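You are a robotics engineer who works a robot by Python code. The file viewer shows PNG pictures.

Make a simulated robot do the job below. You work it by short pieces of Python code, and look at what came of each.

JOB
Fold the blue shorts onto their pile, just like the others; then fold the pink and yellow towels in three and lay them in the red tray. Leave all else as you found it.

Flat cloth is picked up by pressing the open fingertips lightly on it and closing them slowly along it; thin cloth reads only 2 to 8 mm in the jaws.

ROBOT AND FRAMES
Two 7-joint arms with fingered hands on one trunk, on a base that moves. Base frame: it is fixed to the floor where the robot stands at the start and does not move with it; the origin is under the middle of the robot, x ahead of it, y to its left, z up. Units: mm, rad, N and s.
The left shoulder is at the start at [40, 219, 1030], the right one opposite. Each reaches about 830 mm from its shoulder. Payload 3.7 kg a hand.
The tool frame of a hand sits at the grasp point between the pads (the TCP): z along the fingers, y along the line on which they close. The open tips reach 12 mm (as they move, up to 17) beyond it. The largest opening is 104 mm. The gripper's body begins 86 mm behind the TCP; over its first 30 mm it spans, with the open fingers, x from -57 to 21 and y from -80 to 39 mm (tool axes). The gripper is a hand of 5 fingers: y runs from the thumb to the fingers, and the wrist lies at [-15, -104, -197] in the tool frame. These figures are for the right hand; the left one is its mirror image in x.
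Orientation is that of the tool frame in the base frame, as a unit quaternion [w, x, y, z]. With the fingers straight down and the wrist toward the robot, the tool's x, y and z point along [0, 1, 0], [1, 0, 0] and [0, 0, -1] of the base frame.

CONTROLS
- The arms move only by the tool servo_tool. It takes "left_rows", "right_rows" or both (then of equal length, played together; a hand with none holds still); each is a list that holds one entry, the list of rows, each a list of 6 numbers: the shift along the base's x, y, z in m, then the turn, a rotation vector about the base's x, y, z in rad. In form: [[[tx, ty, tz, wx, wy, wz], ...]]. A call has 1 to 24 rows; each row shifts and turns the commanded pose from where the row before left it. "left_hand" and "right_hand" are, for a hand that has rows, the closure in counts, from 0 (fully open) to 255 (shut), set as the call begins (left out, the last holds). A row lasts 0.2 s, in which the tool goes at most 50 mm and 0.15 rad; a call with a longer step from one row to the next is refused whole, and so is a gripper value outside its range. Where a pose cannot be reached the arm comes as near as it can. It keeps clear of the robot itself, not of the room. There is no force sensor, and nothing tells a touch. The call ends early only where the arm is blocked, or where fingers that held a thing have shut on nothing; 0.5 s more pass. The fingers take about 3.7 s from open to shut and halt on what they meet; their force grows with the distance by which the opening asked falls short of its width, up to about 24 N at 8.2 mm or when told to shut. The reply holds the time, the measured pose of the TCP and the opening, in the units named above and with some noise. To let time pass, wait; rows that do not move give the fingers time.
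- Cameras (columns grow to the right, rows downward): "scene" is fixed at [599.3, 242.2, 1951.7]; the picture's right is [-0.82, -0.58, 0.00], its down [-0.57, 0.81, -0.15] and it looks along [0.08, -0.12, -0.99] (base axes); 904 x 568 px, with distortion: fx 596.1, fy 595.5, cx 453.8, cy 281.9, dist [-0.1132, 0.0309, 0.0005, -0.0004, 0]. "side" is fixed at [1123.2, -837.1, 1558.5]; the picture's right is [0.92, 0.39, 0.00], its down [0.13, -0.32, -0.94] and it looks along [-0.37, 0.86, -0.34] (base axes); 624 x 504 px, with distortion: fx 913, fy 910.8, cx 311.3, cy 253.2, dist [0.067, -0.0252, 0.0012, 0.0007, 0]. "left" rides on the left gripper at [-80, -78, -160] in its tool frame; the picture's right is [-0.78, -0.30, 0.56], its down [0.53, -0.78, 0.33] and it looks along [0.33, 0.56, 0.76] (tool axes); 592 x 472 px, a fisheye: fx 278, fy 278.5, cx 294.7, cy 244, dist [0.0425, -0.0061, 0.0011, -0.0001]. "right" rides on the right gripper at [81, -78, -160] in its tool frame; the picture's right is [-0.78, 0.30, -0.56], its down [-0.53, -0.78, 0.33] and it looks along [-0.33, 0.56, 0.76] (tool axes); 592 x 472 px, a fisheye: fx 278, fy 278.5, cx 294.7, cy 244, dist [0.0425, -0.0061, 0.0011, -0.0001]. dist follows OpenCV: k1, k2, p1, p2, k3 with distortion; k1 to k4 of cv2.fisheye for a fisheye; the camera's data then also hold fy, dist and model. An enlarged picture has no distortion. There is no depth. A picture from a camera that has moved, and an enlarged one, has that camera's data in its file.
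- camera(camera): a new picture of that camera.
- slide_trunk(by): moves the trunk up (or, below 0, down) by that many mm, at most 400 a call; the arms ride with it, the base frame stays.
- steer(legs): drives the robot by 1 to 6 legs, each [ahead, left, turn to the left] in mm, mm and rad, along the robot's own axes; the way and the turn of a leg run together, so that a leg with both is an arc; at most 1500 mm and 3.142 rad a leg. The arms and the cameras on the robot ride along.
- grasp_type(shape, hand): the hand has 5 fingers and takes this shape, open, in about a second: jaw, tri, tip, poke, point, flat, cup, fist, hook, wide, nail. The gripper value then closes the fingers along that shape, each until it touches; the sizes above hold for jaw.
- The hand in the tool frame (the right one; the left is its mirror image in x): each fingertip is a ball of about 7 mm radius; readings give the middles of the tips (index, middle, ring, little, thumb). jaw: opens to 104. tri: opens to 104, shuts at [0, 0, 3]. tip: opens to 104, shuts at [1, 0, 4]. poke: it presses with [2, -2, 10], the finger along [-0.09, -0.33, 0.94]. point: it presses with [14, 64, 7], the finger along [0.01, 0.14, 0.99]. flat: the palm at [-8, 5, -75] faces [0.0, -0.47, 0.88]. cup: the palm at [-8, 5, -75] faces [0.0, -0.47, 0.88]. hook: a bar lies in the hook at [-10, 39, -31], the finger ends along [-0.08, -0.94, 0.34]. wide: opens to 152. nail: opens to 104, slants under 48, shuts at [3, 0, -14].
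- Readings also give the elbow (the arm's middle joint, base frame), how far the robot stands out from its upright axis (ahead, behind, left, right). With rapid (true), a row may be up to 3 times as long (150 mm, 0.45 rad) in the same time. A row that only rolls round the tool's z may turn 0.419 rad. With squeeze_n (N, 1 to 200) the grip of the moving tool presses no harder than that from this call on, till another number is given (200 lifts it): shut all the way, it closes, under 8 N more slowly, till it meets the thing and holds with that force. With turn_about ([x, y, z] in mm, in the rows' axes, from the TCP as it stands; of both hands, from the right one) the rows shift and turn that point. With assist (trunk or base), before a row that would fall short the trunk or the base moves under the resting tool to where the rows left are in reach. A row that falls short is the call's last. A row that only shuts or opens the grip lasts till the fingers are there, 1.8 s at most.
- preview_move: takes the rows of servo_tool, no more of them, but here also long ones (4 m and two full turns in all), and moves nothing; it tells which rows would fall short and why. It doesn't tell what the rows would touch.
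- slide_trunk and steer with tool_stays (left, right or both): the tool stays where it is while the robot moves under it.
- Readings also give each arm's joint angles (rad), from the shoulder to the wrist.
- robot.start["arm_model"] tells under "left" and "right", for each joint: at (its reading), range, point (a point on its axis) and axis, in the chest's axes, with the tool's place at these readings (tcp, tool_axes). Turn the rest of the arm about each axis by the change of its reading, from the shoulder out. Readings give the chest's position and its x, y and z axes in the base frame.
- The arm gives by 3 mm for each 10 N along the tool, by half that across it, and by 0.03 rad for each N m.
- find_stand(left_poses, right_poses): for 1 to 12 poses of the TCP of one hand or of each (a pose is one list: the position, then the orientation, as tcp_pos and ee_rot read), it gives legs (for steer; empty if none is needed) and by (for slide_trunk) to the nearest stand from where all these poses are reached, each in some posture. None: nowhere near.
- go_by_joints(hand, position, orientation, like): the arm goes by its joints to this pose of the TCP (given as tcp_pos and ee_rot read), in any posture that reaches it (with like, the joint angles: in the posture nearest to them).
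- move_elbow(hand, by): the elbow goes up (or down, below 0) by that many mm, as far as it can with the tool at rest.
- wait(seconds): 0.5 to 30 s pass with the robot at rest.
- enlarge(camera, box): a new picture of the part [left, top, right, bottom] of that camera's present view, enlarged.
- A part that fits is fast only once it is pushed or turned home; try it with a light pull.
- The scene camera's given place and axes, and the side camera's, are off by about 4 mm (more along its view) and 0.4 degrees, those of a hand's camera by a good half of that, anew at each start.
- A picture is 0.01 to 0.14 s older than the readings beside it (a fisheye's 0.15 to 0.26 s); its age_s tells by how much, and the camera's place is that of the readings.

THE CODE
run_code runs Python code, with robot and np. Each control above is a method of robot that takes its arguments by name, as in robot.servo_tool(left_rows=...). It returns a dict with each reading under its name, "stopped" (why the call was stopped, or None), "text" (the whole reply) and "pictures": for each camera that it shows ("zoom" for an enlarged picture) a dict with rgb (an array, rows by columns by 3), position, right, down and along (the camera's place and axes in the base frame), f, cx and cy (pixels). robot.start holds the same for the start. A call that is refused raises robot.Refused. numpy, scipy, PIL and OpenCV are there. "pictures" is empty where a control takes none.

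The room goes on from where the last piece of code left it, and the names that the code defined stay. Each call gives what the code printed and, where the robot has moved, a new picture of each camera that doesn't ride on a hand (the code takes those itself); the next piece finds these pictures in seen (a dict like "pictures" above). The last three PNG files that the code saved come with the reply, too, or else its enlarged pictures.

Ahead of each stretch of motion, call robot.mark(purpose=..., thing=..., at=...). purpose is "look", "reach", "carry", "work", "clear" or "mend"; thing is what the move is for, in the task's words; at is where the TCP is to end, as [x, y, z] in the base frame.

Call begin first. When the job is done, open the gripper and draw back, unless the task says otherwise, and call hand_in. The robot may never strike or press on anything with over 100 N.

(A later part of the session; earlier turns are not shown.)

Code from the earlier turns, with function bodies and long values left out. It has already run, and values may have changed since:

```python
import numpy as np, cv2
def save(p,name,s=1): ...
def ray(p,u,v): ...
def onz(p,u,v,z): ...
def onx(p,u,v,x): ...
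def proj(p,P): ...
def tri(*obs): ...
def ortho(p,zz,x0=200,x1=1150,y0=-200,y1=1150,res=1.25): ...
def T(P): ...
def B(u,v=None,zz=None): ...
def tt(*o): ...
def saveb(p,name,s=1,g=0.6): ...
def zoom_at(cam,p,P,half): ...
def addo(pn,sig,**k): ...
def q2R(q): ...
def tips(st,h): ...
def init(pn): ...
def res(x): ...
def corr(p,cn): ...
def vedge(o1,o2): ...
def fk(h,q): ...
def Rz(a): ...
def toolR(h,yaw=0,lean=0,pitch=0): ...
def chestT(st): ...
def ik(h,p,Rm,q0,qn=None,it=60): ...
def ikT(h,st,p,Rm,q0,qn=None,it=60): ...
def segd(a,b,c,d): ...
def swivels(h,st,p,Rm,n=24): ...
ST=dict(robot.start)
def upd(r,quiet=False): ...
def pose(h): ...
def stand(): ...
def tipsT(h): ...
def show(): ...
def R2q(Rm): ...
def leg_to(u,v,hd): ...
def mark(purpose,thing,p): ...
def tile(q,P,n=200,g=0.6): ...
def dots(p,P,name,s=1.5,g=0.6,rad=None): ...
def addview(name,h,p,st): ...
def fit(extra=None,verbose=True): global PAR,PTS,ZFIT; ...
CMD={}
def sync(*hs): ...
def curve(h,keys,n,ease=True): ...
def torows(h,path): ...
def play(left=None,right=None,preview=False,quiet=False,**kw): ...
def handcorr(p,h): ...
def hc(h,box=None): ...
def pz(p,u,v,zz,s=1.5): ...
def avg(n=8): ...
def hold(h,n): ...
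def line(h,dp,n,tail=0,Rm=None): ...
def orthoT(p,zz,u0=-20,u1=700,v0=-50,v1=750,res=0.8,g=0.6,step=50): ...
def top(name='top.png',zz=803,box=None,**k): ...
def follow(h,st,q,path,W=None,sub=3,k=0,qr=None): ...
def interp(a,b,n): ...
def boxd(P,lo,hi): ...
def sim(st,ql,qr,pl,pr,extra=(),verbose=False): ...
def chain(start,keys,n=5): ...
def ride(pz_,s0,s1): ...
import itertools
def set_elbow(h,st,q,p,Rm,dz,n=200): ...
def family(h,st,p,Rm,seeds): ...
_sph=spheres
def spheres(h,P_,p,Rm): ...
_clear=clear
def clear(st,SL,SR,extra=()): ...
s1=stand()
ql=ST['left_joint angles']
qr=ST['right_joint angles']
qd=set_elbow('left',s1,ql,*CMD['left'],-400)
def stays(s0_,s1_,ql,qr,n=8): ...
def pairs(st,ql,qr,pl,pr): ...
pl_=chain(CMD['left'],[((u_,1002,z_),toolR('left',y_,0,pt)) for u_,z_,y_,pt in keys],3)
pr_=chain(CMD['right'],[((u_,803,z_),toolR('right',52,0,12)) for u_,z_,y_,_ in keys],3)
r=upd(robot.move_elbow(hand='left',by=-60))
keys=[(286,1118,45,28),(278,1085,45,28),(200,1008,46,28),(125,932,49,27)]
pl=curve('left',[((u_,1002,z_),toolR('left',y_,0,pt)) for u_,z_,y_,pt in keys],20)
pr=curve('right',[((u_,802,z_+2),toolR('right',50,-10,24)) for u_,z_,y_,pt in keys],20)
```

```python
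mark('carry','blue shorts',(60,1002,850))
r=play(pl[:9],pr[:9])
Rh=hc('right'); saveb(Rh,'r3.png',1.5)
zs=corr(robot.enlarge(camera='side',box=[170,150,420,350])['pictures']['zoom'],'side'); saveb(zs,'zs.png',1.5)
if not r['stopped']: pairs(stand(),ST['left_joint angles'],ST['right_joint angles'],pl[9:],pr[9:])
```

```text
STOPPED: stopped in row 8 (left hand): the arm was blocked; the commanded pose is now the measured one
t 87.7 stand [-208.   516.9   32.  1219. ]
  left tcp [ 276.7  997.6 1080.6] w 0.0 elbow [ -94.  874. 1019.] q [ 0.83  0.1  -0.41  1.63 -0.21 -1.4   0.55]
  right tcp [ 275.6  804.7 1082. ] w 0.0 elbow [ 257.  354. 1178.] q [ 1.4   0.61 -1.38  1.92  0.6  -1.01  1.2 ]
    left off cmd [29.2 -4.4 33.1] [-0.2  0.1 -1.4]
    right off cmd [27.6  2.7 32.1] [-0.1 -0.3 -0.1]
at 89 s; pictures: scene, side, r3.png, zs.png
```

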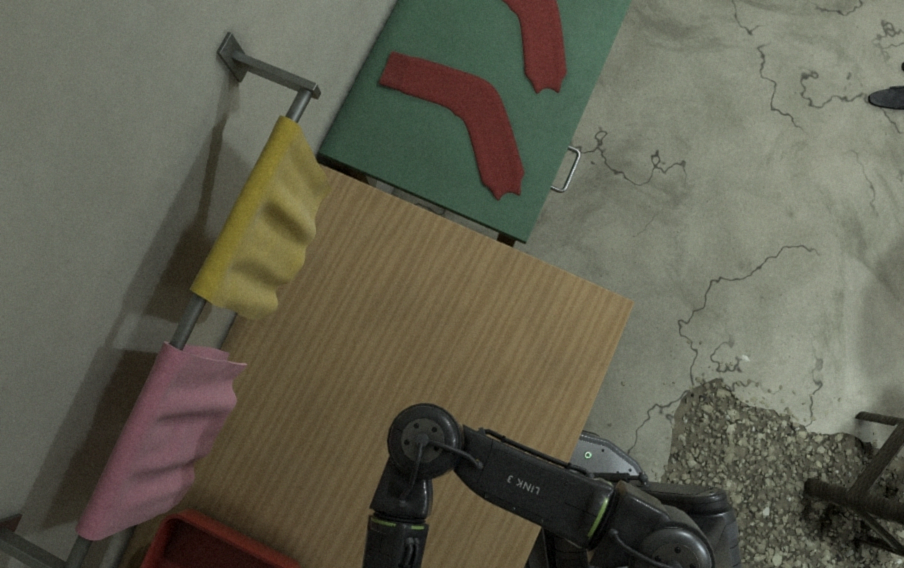

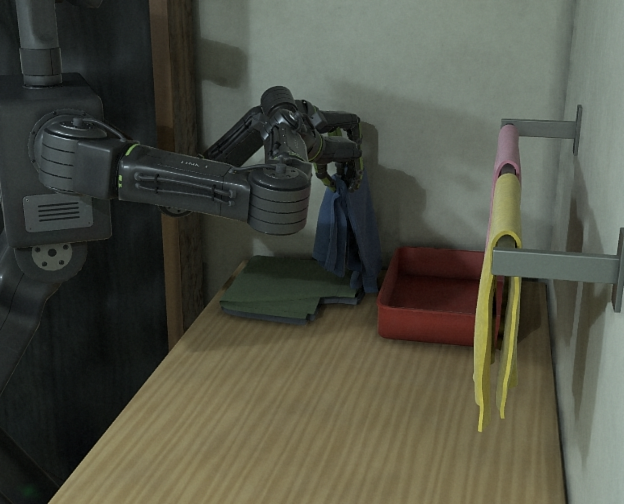

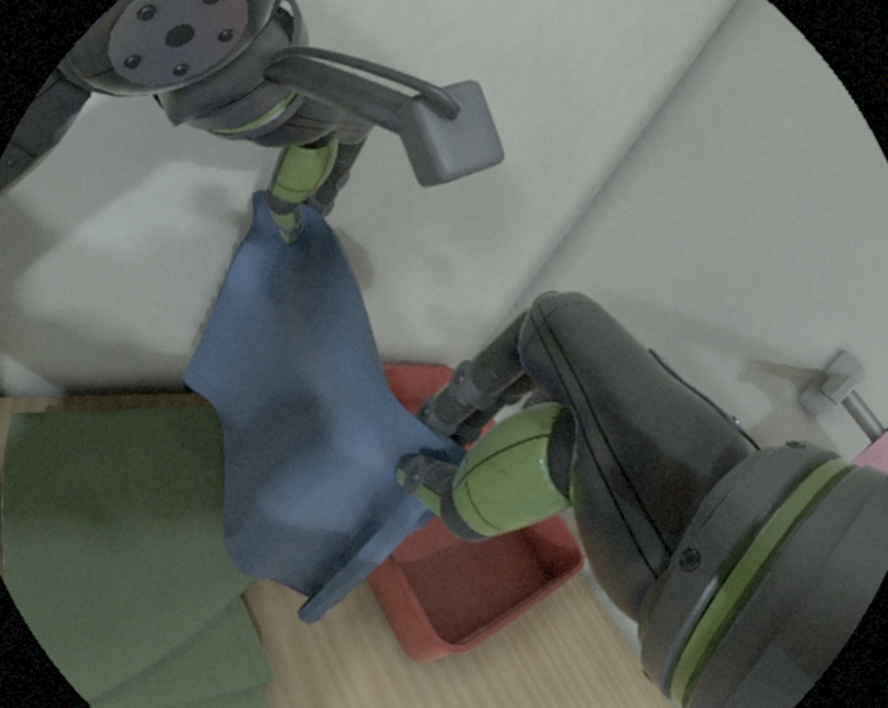

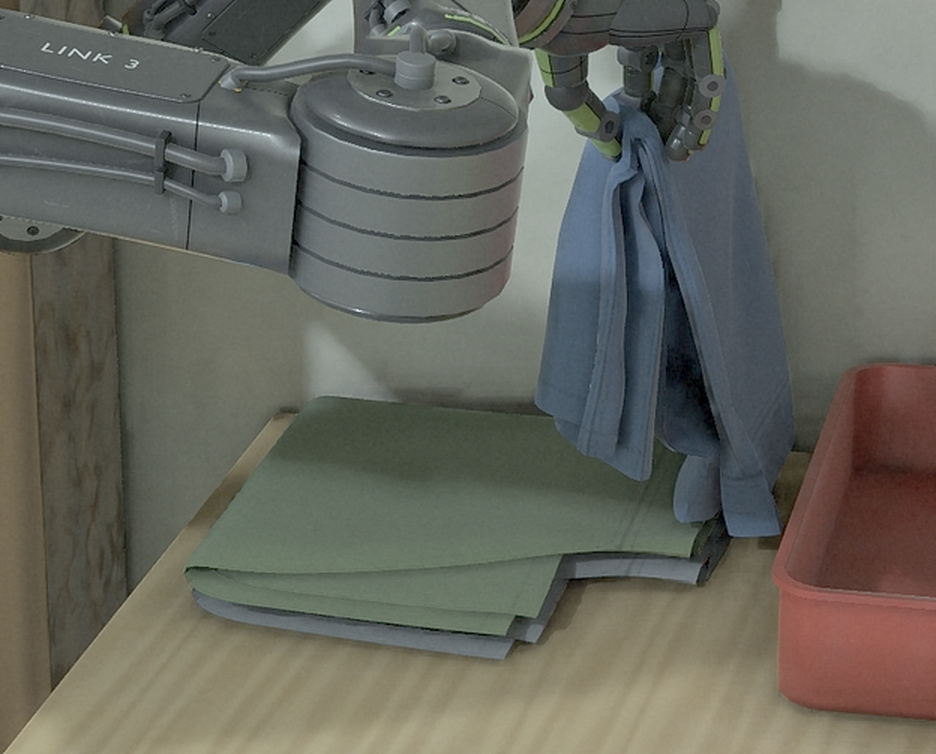

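```python
sync(); s1=stand(); ql=ST['left_joint angles']; qr=ST['right_joint angles']
keys=[(235,1050,45,28),(185,1000,46,28),(120,928,49,27),(58,850,53,27)]
pl_=chain(CMD['left'],[((u_,1002,z_),toolR('left',y_,0,pt)) for u_,z_,y_,pt in keys],3); pr_=chain(CMD['right'],[((u_,803,z_),toolR('right',50,-10,24)) for u_,z_,y_,pt in keys],3)
for st3 in [(-130,350,48),(-110,370,55),(-140,380,50),(-130,370,55),(-150,360,52)]:
    st=np.array([*st3,s1[3]]); q1,q2=stays(s1,st,ql,qr)
    for up in (0,60,130,200):
        q1_=set_elbow('left',st,q1,*CMD['left'],up) if up else q1
        _,_,w,el=sim(st,q1_,q2,pl_,pr_); print(np.round(st3),up,q1_.round(2),w,el)
pv=robot.preview_move(left_rows=[torows('left',pl_[:2])]); print({k:v for k,v in pv.items()})
```

```text
[-130  350   48] 0 [ 1.04  0.1  -0.38  1.15  0.13 -1.    0.3 ] {'door': 29, 'wall': 31, 'table': 116, 'rail': 182, 'arms': 28, 'chest': 95, 'err': 0, 'liml': 53, 'limr': 34} (array([-287.,  678.,  942.]), array([ 203.,  451., 1037.]))
[-130  350   48] 60 [ 1.26  0.36 -1.    1.15  0.43 -0.9   0.72] {'door': 29, 'wall': 31, 'table': 116, 'rail': 182, 'arms': 28, 'chest': 95, 'err': 0, 'liml': 80, 'limr': 34} (array([-337.,  770., 1030.]), array([ 203.,  451., 1037.]))
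[-130  350   48] 130 [ 1.52  0.44 -1.52  1.15  0.62 -0.76  1.05] {'door': 24, 'wall': 31, 'table': 116, 'rail': 182, 'arms': 28, 'chest': 95, 'err': 0, 'liml': 88, 'limr': 34} (array([-327.,  813., 1098.]), array([ 203.,  451., 1037.]))
[-130  350   48] 200 [ 1.79  0.38 -2.05  1.15  0.76 -0.59  1.39] {'door': 19, 'wall': 31, 'table': 116, 'rail': 182, 'arms': 28, 'chest': 95, 'err': 0, 'liml': 52, 'limr': 34} (array([-299.,  834., 1152.]), array([ 203.,  451., 1037.]))
[-110  370   55] 0 [ 1.04 -0.01 -0.45  1.16  0.13 -1.01  0.3 ] {'door': 29, 'wall': 31, 'table': 116, 'rail': 142, 'arms': 28, 'chest': 102, 'err': 0, 'liml': 43, 'limr': 42} (array([-285.,  676.,  939.]), array([ 233.,  492., 1032.]))
[-110  370   55] 60 [ 1.26  0.24 -1.02  1.16  0.42 -0.91  0.72] {'door': 29, 'wall': 31, 'table': 116, 'rail': 142, 'arms': 28, 'chest': 102, 'err': 0, 'liml': 68, 'limr': 42} (array([-336.,  763., 1018.]), array([ 233.,  492., 1032.]))
[-110  370   55] 130 [ 1.53  0.32 -1.54  1.16  0.62 -0.77  1.06] {'door': 23, 'wall': 31, 'table': 116, 'rail': 142, 'arms': 28, 'chest': 102, 'err': 0, 'liml': 76, 'limr': 42} (array([-330.,  810., 1089.]), array([ 233.,  492., 1032.]))
[-110  370   55] 200 [ 1.78  0.26 -2.02  1.16  0.75 -0.59  1.39] {'door': 17, 'wall': 31, 'table': 116, 'rail': 142, 'arms': 28, 'chest': 102, 'err': 0, 'liml': 55, 'limr': 42} (array([-304.,  834., 1144.]), array([ 233.,  492., 1032.]))
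[-140  380   50] 0 [ 1.03  0.02 -0.43  1.17  0.08 -1.03  0.35] {'door': 29, 'wall': 31, 'table': 116, 'rail': 173, 'arms': 28, 'chest': 104, 'err': 0, 'liml': 46, 'limr': 46} (array([-297.,  692.,  936.]), array([ 217.,  466., 1031.]))
[-140  380   50] 60 [ 1.26  0.28 -1.03  1.17  0.38 -0.95  0.79] {'door': 27, 'wall': 31, 'table': 116, 'rail': 173, 'arms': 28, 'chest': 104, 'err': 0, 'liml': 73, 'limr': 46} (array([-345.,  794., 1025.]), array([ 217.,  466., 1031.]))
[-140  380   50] 130 [ 1.51  0.36 -1.52  1.17  0.57 -0.82  1.1 ] {'door': 1, 'wall': 31, 'table': 116, 'rail': 173, 'arms': 28, 'chest': 104, 'err': 0, 'liml': 81, 'limr': 46} (array([-332.,  838., 1094.]), array([ 217.,  466., 1031.]))
[-140  380   50] 200 [ 1.77  0.31 -2.    1.17  0.72 -0.66  1.42] {'door': -5, 'wall': 31, 'table': 116, 'rail': 173, 'arms': 28, 'chest': 104, 'err': 0, 'liml': 55, 'limr': 46} (array([-301.,  860., 1151.]), array([ 217.,  466., 1031.]))
[-130  370   55] 0 [ 1.08 -0.05 -0.46  1.05  0.11 -0.96  0.32] {'door': 29, 'wall': 31, 'table': 116, 'rail': 156, 'arms': 28, 'chest': 100, 'err': 0, 'liml': 38, 'limr': 47} (array([-289.,  680.,  941.]), array([ 227.,  482., 1032.]))
[-130  370   55] 60 [ 1.32  0.19 -1.1   1.05  0.45 -0.86  0.76] {'door': 29, 'wall': 31, 'table': 116, 'rail': 156, 'arms': 28, 'chest': 108, 'err': 0, 'liml': 64, 'limr': 47} (array([-339.,  774., 1026.]), array([ 227.,  482., 1032.]))
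[-130  370   55] 130 [ 1.57  0.24 -1.62  1.05  0.67 -0.71  1.09] {'door': 23, 'wall': 31, 'table': 116, 'rail': 156, 'arms': 28, 'chest': 108, 'err': 0, 'liml': 69, 'limr': 47} (array([-328.,  818., 1097.]), array([ 227.,  482., 1032.]))
[-130  370   55] 200 [ 1.83  0.15 -2.17  1.05  0.85 -0.51  1.45] {'door': 18, 'wall': 31, 'table': 116, 'rail': 156, 'arms': 28, 'chest': 108, 'err': 0, 'liml': 40, 'limr': 47} (array([-294.,  840., 1159.]), array([ 227.,  482., 1032.]))
[-150  360   52] 0 [ 1.12 -0.03 -0.44  0.97  0.1  -0.92  0.32] {'door': 29, 'wall': 31, 'table': 116, 'rail': 182, 'arms': 28, 'chest': 103, 'err': 0, 'liml': 40, 'limr': 47} (array([-291.,  683.,  943.]), array([ 209.,  458., 1034.]))
[-150  360   52] 60 [ 1.35  0.2  -1.12  0.97  0.47 -0.82  0.76] {'door': 29, 'wall': 31, 'table': 116, 'rail': 182, 'arms': 28, 'chest': 107, 'err': 0, 'liml': 65, 'limr': 47} (array([-339.,  780., 1033.]), array([ 209.,  458., 1034.]))
[-150  360   52] 130 [ 1.61  0.24 -1.72  0.97  0.73 -0.66  1.11] {'door': 24, 'wall': 31, 'table': 116, 'rail': 182, 'arms': 28, 'chest': 107, 'err': 0, 'liml': 69, 'limr': 47} (array([-323.,  823., 1110.]), array([ 209.,  458., 1034.]))
[-150  360   52] 200 [ 1.87  0.12 -2.33  0.97  0.95 -0.43  1.5 ] {'door': 21, 'wall': 31, 'table': 116, 'rail': 182, 'arms': 28, 'chest': 107, 'err': 0, 'liml': 25, 'limr': 47} (array([-282.,  840., 1173.]), array([ 209.,  458., 1034.]))
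{'stopped': None, 'text': 'every row is in reach\nleft fingertips at the last pose, as now bent (base frame): [[443.0, 958.0, 1057.0], [428.0, 968.0, 1056.0], [416.0, 976.0, 1060.0], [419.0, 1011.0, 1090.0], [429.0, 947.0, 1049.0]]', 'every row is in reach': '', 'left fingertips at the last pose, as now bent (base frame)': [[443.0, 958.0, 1057.0], [428.0, 968.0, 1056.0], [416.0, 976.0, 1060.0], [419.0, 1011.0, 1090.0], [429.0, 947.0, 1049.0]], 'pictures': {}}
at 89 s; pictures: scene, side
```

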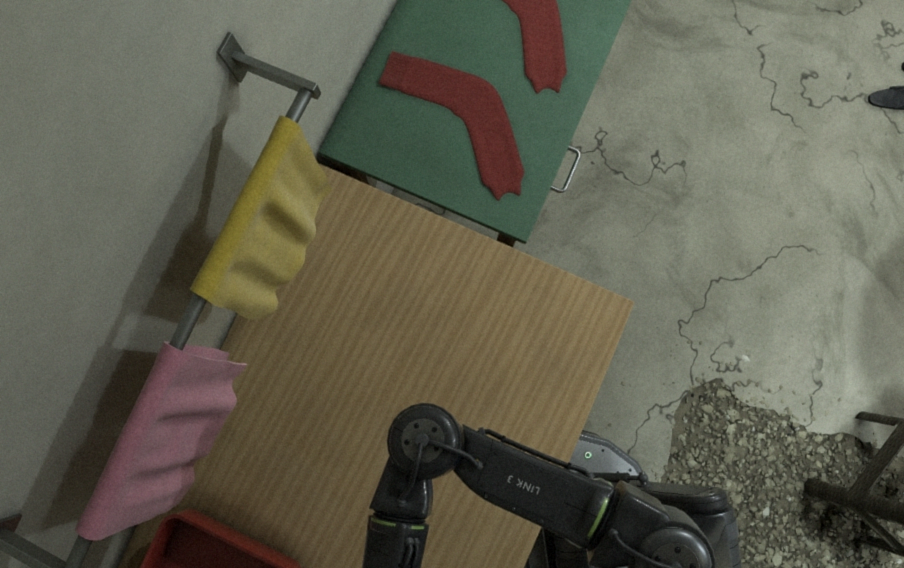

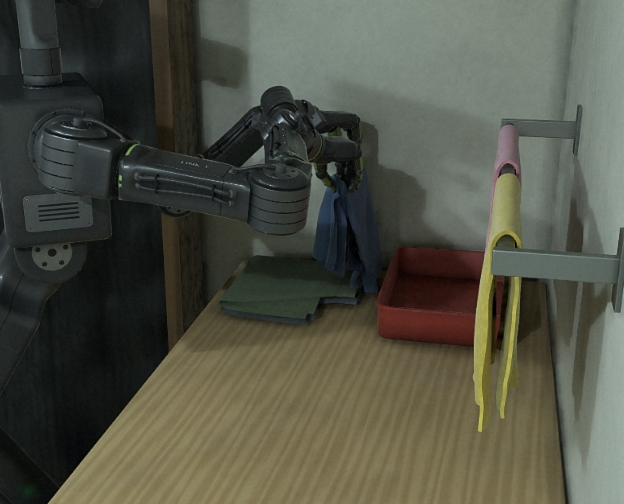

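```python
mark('mend','blue shorts',pose('left')[0])
r=upd(robot.steer(legs=[leg_to(-145,355,50)],tool_stays='both')); sync()
pl=curve('left',[((u_,1002,z_),toolR('left',y_,0,pt)) for u_,z_,y_,pt in [(235,1056,45,28),(185,1004,46,28),(125,935,49,27)]],14)
pr=curve('right',[((u_,803,z_+2),toolR('right',50,-10,24)) for u_,z_ in [(235,1056),(185,1004),(125,935)]],14)
pairs(stand(),ST['left_joint angles'],ST['right_joint angles'],pl,pr)
pv=play(pl,pr,preview=True)
zs=corr(robot.enlarge(camera='side',box=[170,150,420,350])['pictures']['zoom'],'side'); saveb(zs,'zs.png',1.5)
```

```text
t 93.6 stand [-144.8  355.6   50.2 1216.8]
  left tcp [ 277.6  997.8 1080.6] w 0.0 elbow [ -99.  747. 1084.] q [ 1.08  0.02 -0.4   1.08  0.1  -0.98  0.31]
  right tcp [ 277.6  804.3 1081.8] w 0.0 elbow [ 336.  379. 1178.] q [ 1.42  0.49 -1.38  1.77  0.47 -1.23  1.39]
[ 269.  999. 1077.] arms 35 20 15 door 115 5 [-104.  747. 1081.]
[ 247. 1001. 1064.] arms 37 20 15 door 106 8 [-123.  749. 1062.]
[ 221. 1002. 1044.] arms 36 20 15 door 94 8 [-146.  748. 1039.]
[ 195. 1002. 1015.] arms 35 20 15 door 84 9 [-172.  742. 1015.]
[ 169. 1002.  987.] arms 34 20 15 door 76 10 [-196.  735.  996.]
[ 147. 1002.  961.] arms 32 20 15 door 68 10 [-216.  726.  982.]
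[ 131. 1002.  942.] arms 32 20 15 door 64 11 [-231.  720.  972.]
every row is in reach
left fingertips at the last pose, as now bent (base frame): [[322.0, 934.0, 931.0], [306.0, 944.0, 931.0], [293.0, 951.0, 935.0], [295.0, 986.0, 964.0], [308.0, 923.0, 924.0]]
right fingertips at the last pose, as now bent (base frame): [[351.0, 750.0, 936.0], [363.0, 740.0, 932.0], [380.0, 732.0, 932.0], [393.0, 721.0, 942.0], [345.0, 733.0, 930.0]]
at 95 s; pictures: scene, side, zs.png
```

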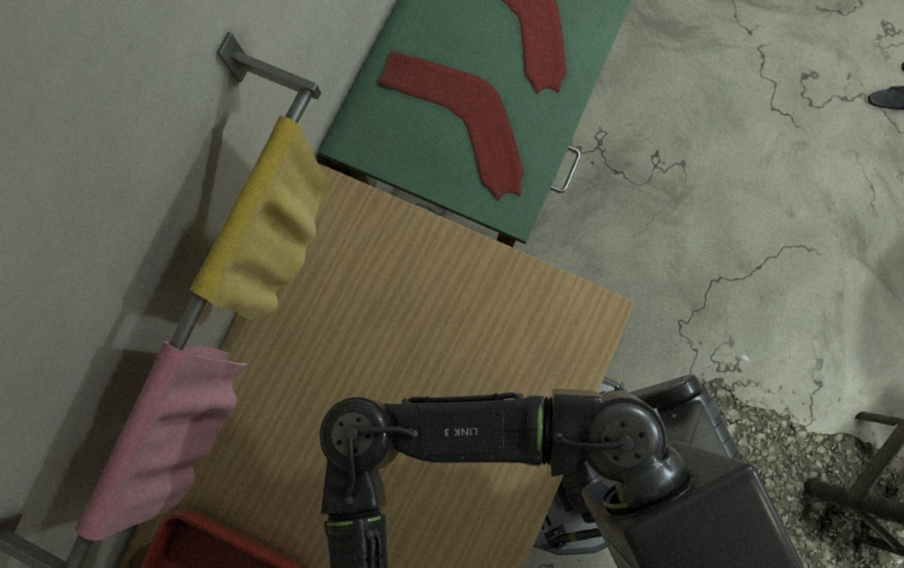

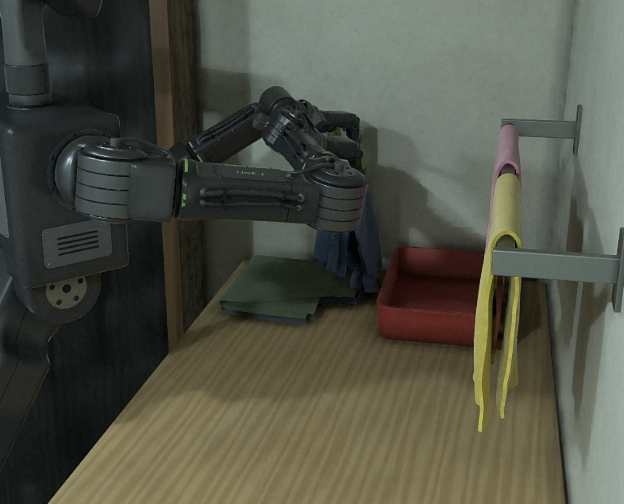

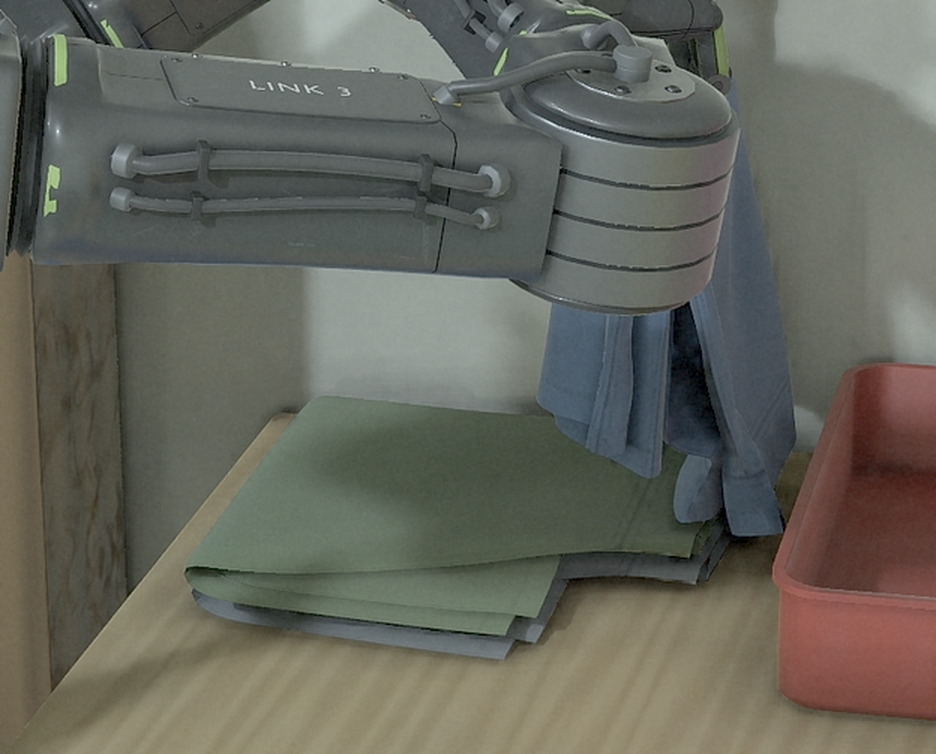

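```python
mark('carry','blue shorts',(60,1002,850))
K=[(232,1066,45,28),(180,1018,46,28),(125,945,49,27)]
pl=curve('left',[((u_,1002,z_),toolR('left',y_,0,pt)) for u_,z_,y_,pt in K],14)
pr=curve('right',[((u_,803,z_+2),toolR('right',50,-10,24)) for u_,z_,_,_ in K],14)
r=play(pl,pr)
Lh=hc('left'); Rh=hc('right'); saveb(Lh,'l3.png',1.5); saveb(Rh,'r3.png',1.5)
zs=corr(robot.enlarge(camera='side',box=[170,150,420,350])['pictures']['zoom'],'side'); saveb(zs,'zs.png',1.5)
```

```text
t 97.9 stand [-144.8  355.6   50.2 1216.6]
  left tcp [124.6 999.9 944.5] w 0.0 elbow [-258.  745.  988.] q [ 0.62  0.42 -0.47  1.55  0.15 -0.91  0.51]
  right tcp [124.9 805.1 947.7] w 0.0 elbow [ 267.  442. 1095.] q [ 1.18  0.18 -1.6   1.78  0.08 -1.46  1.71]
    left off cmd [-0.4 -2.1 -0.5] [-0.2 -0.  -0.4]
    right off cmd [-0.1  2.1  0.7] [ 0.2 -0.4 -0.4]
at 100 s; pictures: scene, side, l3.png, r3.png, zs.png
```

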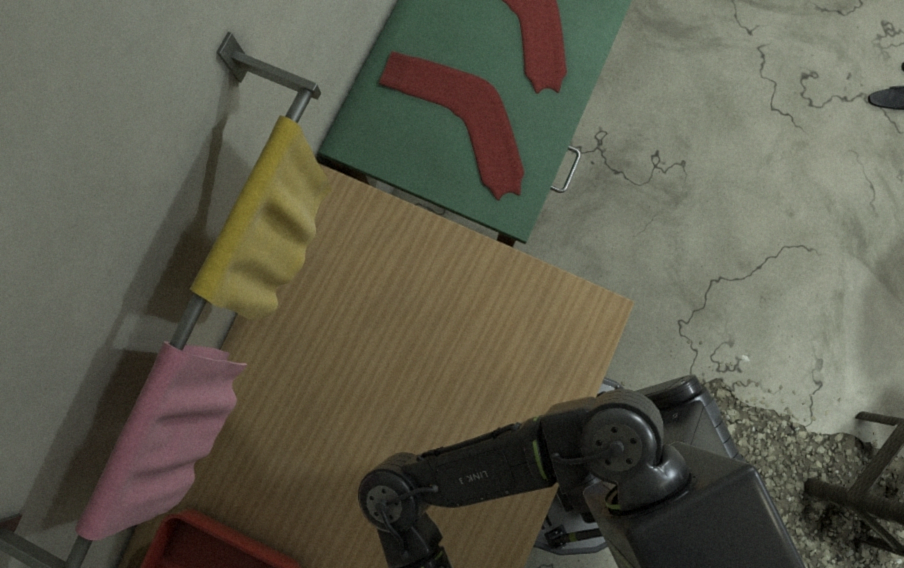

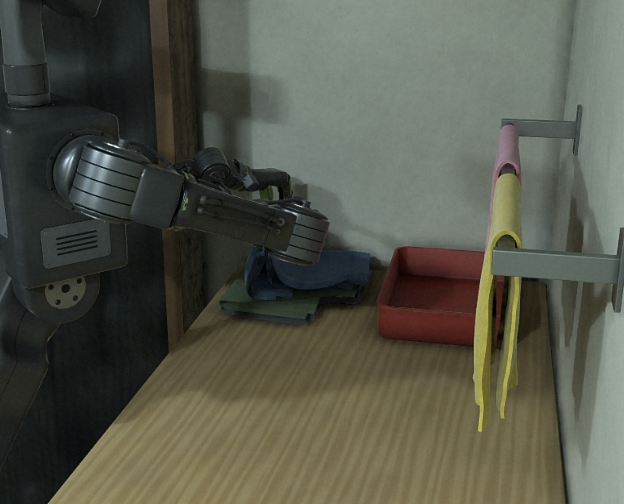

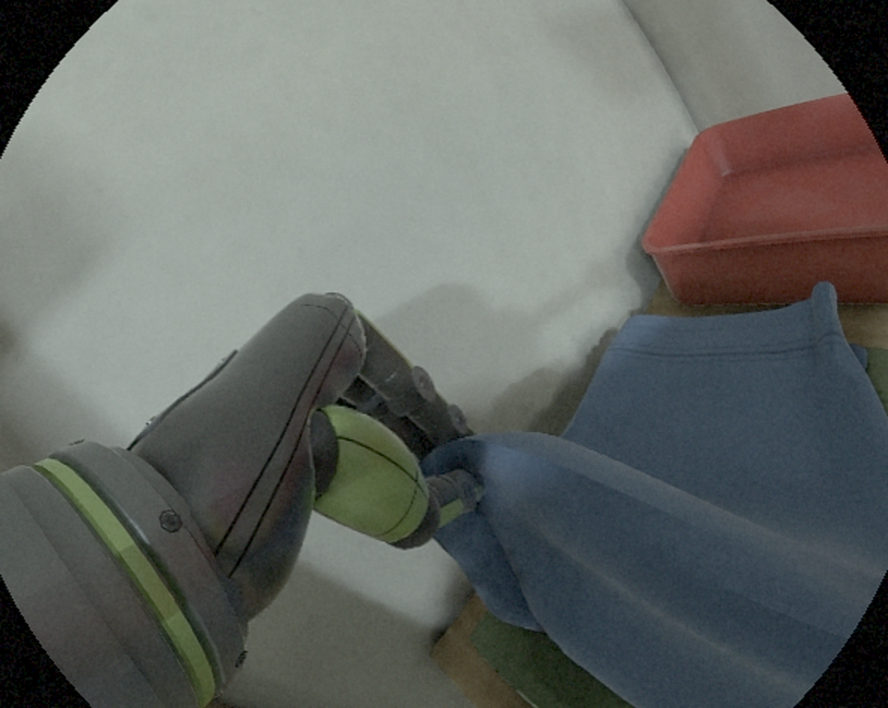

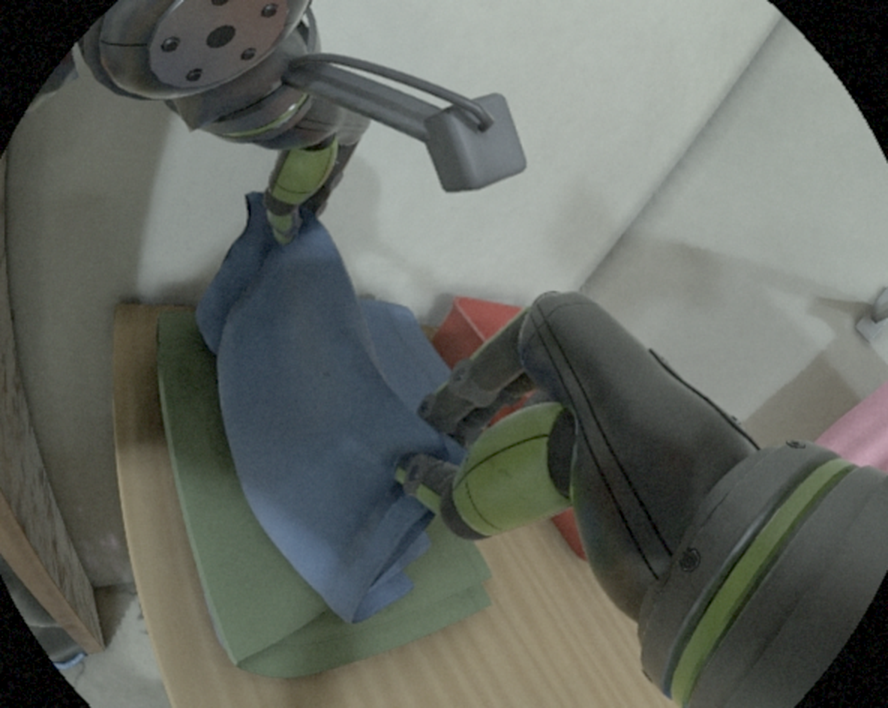

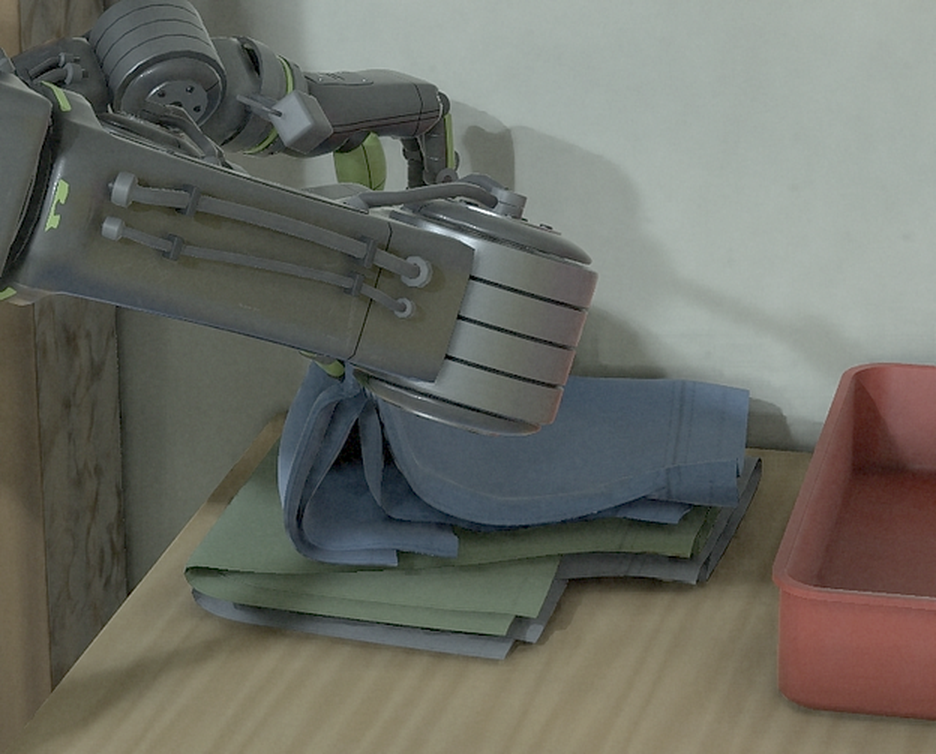

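```python
print('waist L',pz(Lh,632,316,835),tt((Lh,632/1.5,316/1.5),(zs,748/1.5,392/1.5)))
print('waist R',pz(Lh,845,345,830),'inner',pz(Lh,866,350,824),'green',pz(Lh,866,347,820))
print('hem outer',tt((Rh,413/1.5,585/1.5),(zs,397/1.5,563/1.5)),'inner',tt((Rh,431/1.5,541/1.5),(zs,457/1.5,553/1.5)))
print('green',pz(Rh,158,316,822),pz(Rh,237,664,824),pz(Rh,490,575,815),pz(Rh,490,603,810))
print('tray base',pz(Lh,675,303,799),pz(Lh,885,303,799))
```

```text
waist L [ 317.7 1041.1  835. ] (array([ 304., 1029.,  848.]), [0.3, 0.3])
waist R [295.5 865.8 830. ] inner [297.6 852.  824. ] green [303.8 852.4 820. ]
hem outer (array([153., 765., 834.]), [1.5, 1.5]) inner (array([183., 788., 834.]), [3.4, 3.4])
green [  30.7 1038.6  822. ] [ 34.1 757.8 824. ] [237.4 750.5 815. ] [226.3 730.8 810. ]
tray base [ 371.9 1031.3  799. ] [367.1 839.4 799. ]
at 100 s; pictures: none, as the robot has not moved
```

```python
mark('mend','blue shorts',(262,1002,985))
K=[(195,1020,47,28),(272,1078,45,28),(296,1066,45,28),(285,1020,45,28),(262,985,45,28)]
pl=curve('left',[((u_,1003,z_),toolR('left',y_,0,pt)) for u_,z_,y_,pt in K],24)
pr=curve('right',[((u_,804,z_+2),toolR('right',48,-10,24)) for u_,z_,_,_ in K],24)
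print(sim(stand(),ST['left_joint angles'],ST['right_joint angles'],pl,pr)[2:])
r=play(pl,pr)
Lh=hc('left'); Rh=hc('right'); saveb(Lh,'l3.png',1.5); saveb(Rh,'r3.png',1.5)
zs=corr(robot.enlarge(camera='side',box=[170,150,420,350])['pictures']['zoom'],'side'); saveb(zs,'zs.png',1.5)
```

```text
({'door': 54, 'wall': 30, 'table': 214, 'rail': 179, 'arms': 31, 'chest': 123, 'err': 0, 'liml': 43, 'limr': 57}, (array([-134.,  750., 1051.]), array([ 321.,  384., 1125.])))
t 104.9 stand [-144.8  355.6   50.2 1217. ]
  left tcp [ 262.6 1001.1  984.8] w 0.0 elbow [-138.  751. 1048.] q [ 0.95  0.14 -0.59  1.07  0.11 -0.79  0.49]
  right tcp [262.4 805.7 987.7] w 0.0 elbow [ 320.  383. 1122.] q [ 1.23  0.44 -1.45  1.73  0.23 -1.2   1.52]
    left off cmd [ 0.6 -1.9 -0.2] [-0.1 -0.1 -0.2]
    right off cmd [0.4 1.7 0.7] [ 0.2 -0.2 -0.1]
at 105 s; pictures: scene, side, l3.png, r3.png, zs.png
```

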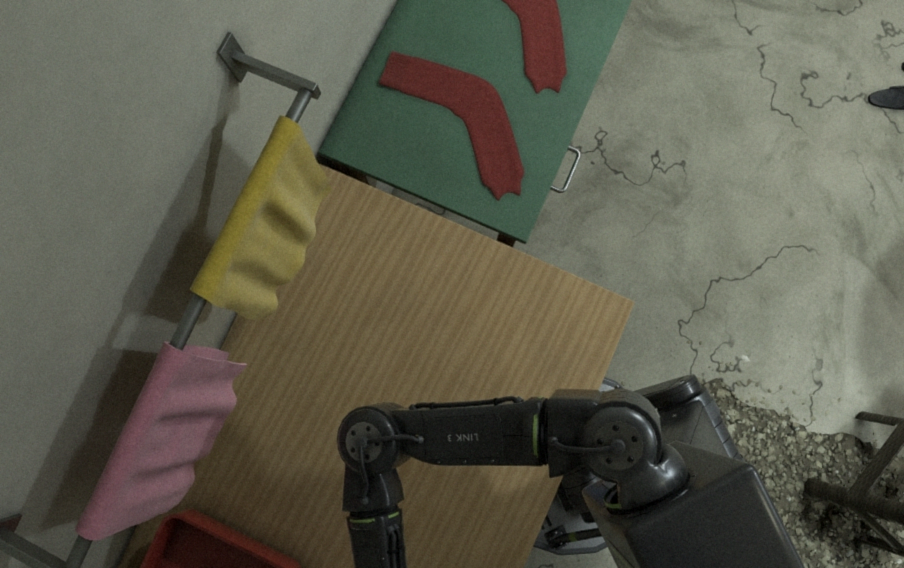

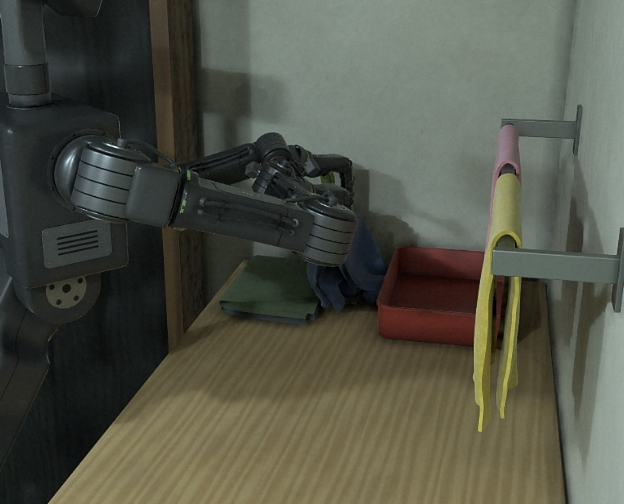

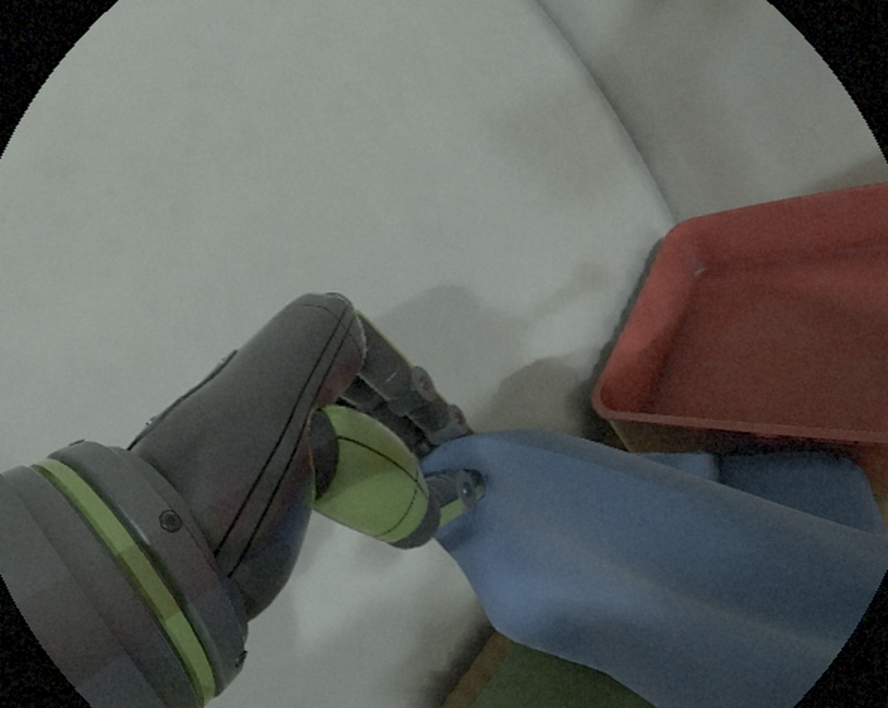

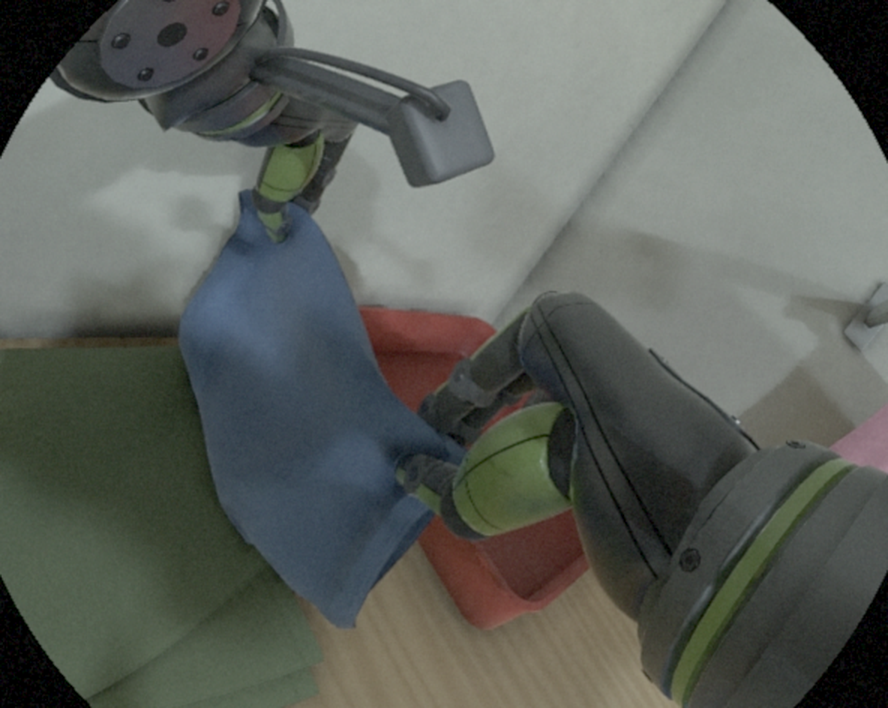

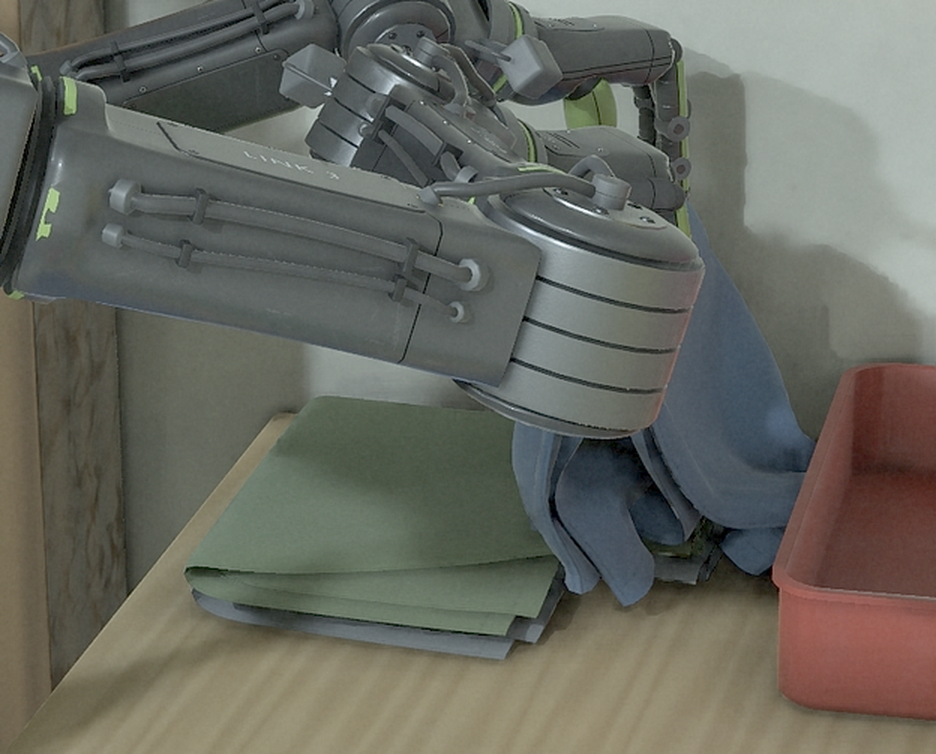

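```python
mark('carry','blue shorts',(60,1002,852))
K=[(205,968,46,28),(148,928,48,28),(100,888,51,27)]
pl=curve('left',[((u_,1003,z_),toolR('left',y_,0,pt)) for u_,z_,y_,pt in K],14)
pr=curve('right',[((u_,803,z_+2),toolR('right',48,-10,24)) for u_,z_,_,_ in K],14)
print(sim(stand(),ST['left_joint angles'],ST['right_joint angles'],pl,pr)[2:])
r=play(pl,pr)
Lh=hc('left'); Rh=hc('right'); saveb(Lh,'l3.png',1.5); saveb(Rh,'r3.png',1.5)
zs=corr(robot.enlarge(camera='side',box=[200,200,400,350])['pictures']['zoom'],'side'); saveb(zs,'zs.png',1.5)
```

```text
({'door': 48, 'wall': 30, 'table': 152, 'rail': 208, 'arms': 29, 'chest': 120, 'err': 0, 'liml': 54, 'limr': 51}, (array([-279.,  728.,  973.]), array([ 234.,  442., 1050.])))
t 108.4 stand [-144.8  355.6   50.2 1217. ]
  left tcp [  99.3 1000.9  886.8] w 0.0 elbow [-282.  725.  969.] q [ 0.49  0.43 -0.46  1.52  0.06 -0.78  0.58]
  right tcp [100.1 805.4 891. ] w 0.0 elbow [ 235.  444. 1052.] q [ 1.03  0.1  -1.63  1.66 -0.07 -1.45  1.76]
    left off cmd [-0.7 -2.1 -1.2] [-0.2 -0.3 -0.4]
    right off cmd [0.1 2.4 1. ] [ 0.2 -0.1 -0.3]
at 109 s; pictures: scene, side, l3.png, r3.png, zs.png
```

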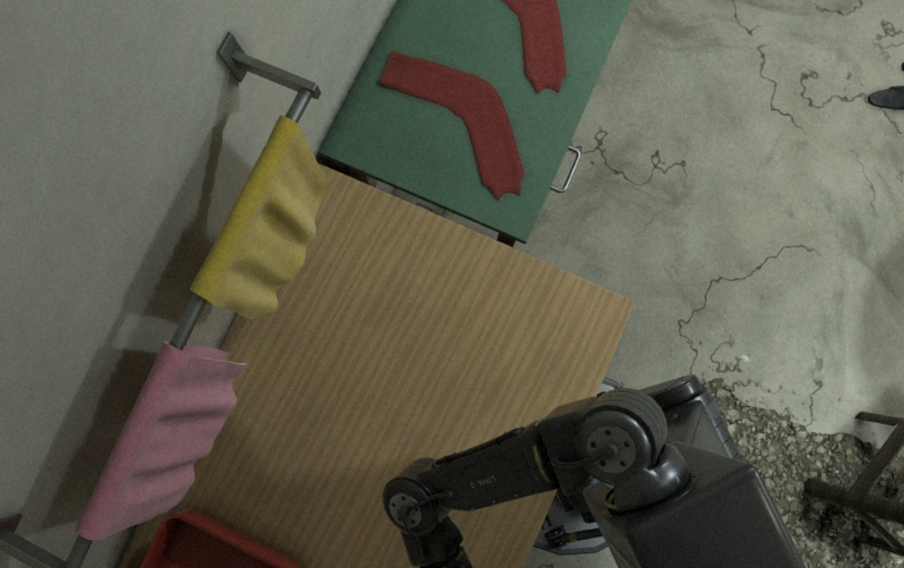

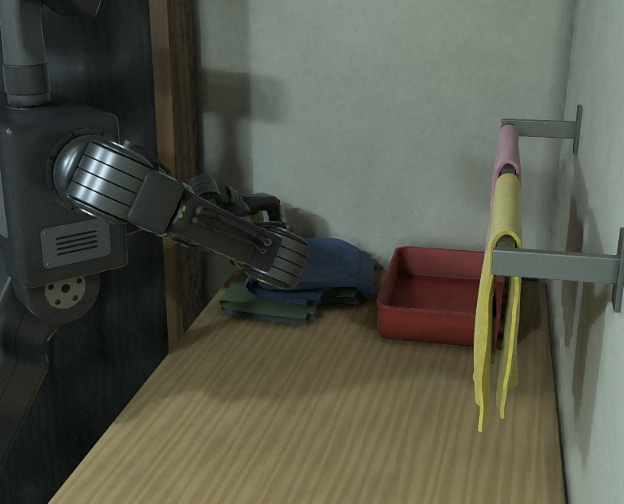

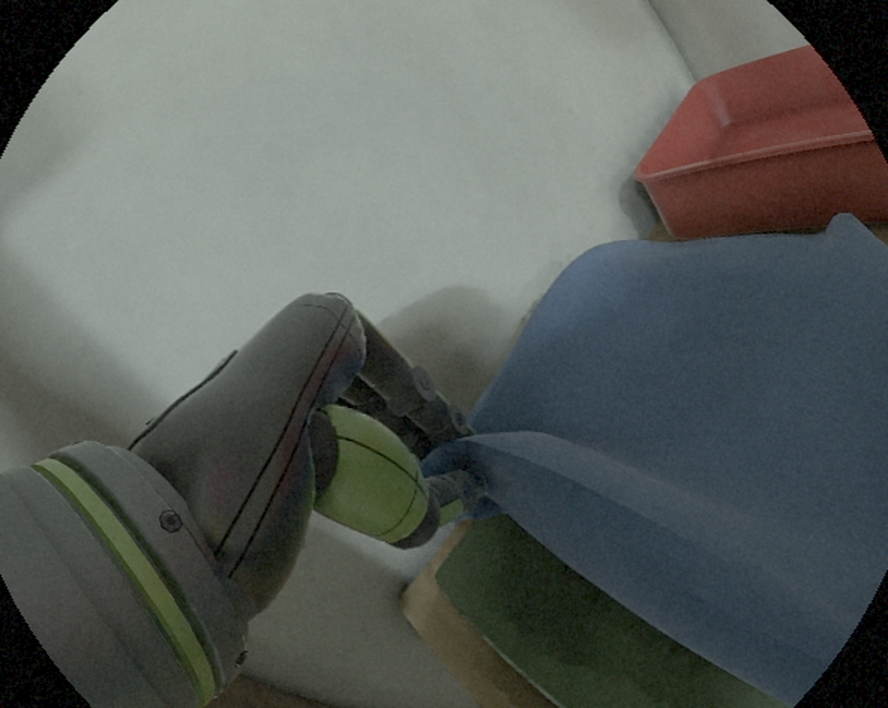

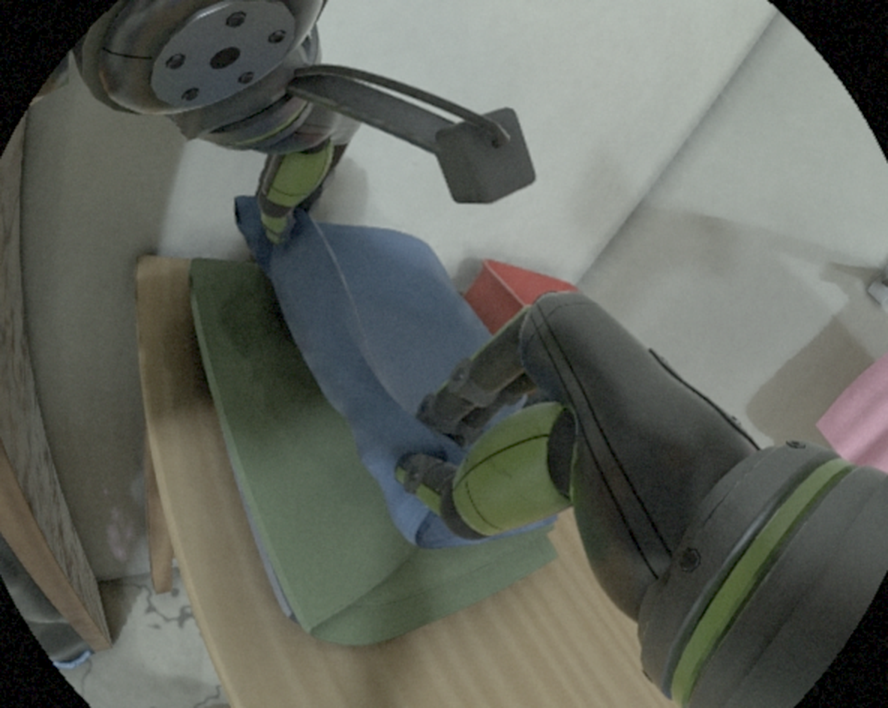

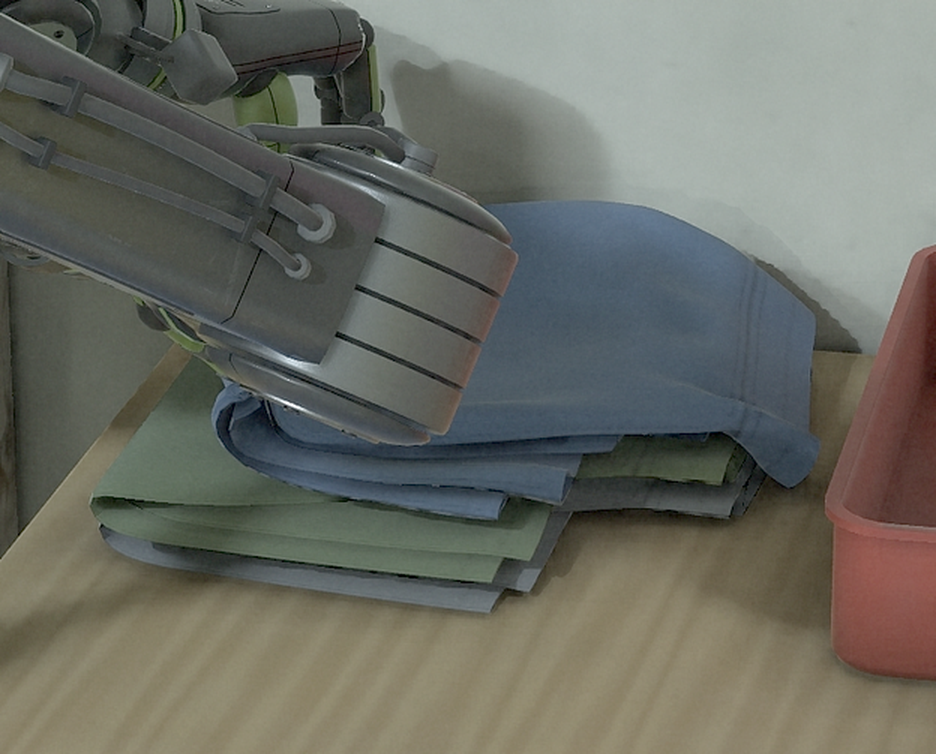

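```python
pl=curve('left',[((78,1003,874),toolR('left',53,0,28)),((60,1003,864),toolR('left',55,0,28))],7)
pr=curve('right',[((82,803,876),None),((68,803,866),None)],7)
print(sim(stand(),ST['left_joint angles'],ST['right_joint angles'],pl,pr)[2:])
r=play(pl,pr)
Lh=hc('left'); Rh=hc('right'); saveb(Lh,'l3.png',1.5); saveb(Rh,'r3.png',1.5)
zs=corr(robot.enlarge(camera='side',box=[200,200,400,350])['pictures']['zoom'],'side'); saveb(zs,'zs.png',1.5)
```

```text
({'door': 36, 'wall': 33, 'table': 127, 'rail': 312, 'arms': 25, 'chest': 105, 'err': 0, 'liml': 82, 'limr': 43}, (array([-305.,  705.,  956.]), array([ 210.,  452., 1037.])))
t 110.6 stand [-144.8  355.6   50.2 1217.4]
  left tcp [  60.4 1001.1  864.4] w 0.0 elbow [-307.  704.  955.] q [ 0.37  0.45 -0.39  1.57 -0.04 -0.75  0.65]
  right tcp [ 68.6 804.9 867.3] w 0.0 elbow [ 210.  453. 1038.] q [ 0.98  0.02 -1.68  1.59 -0.12 -1.47  1.8 ]
    left off cmd [ 0.4 -1.9  0.4] [-0.2 -0.1 -0.4]
    right off cmd [0.6 1.9 1.3] [ 0.2 -0.3 -0.3]
at 111 s; pictures: scene, side, l3.png, r3.png, zs.png
```

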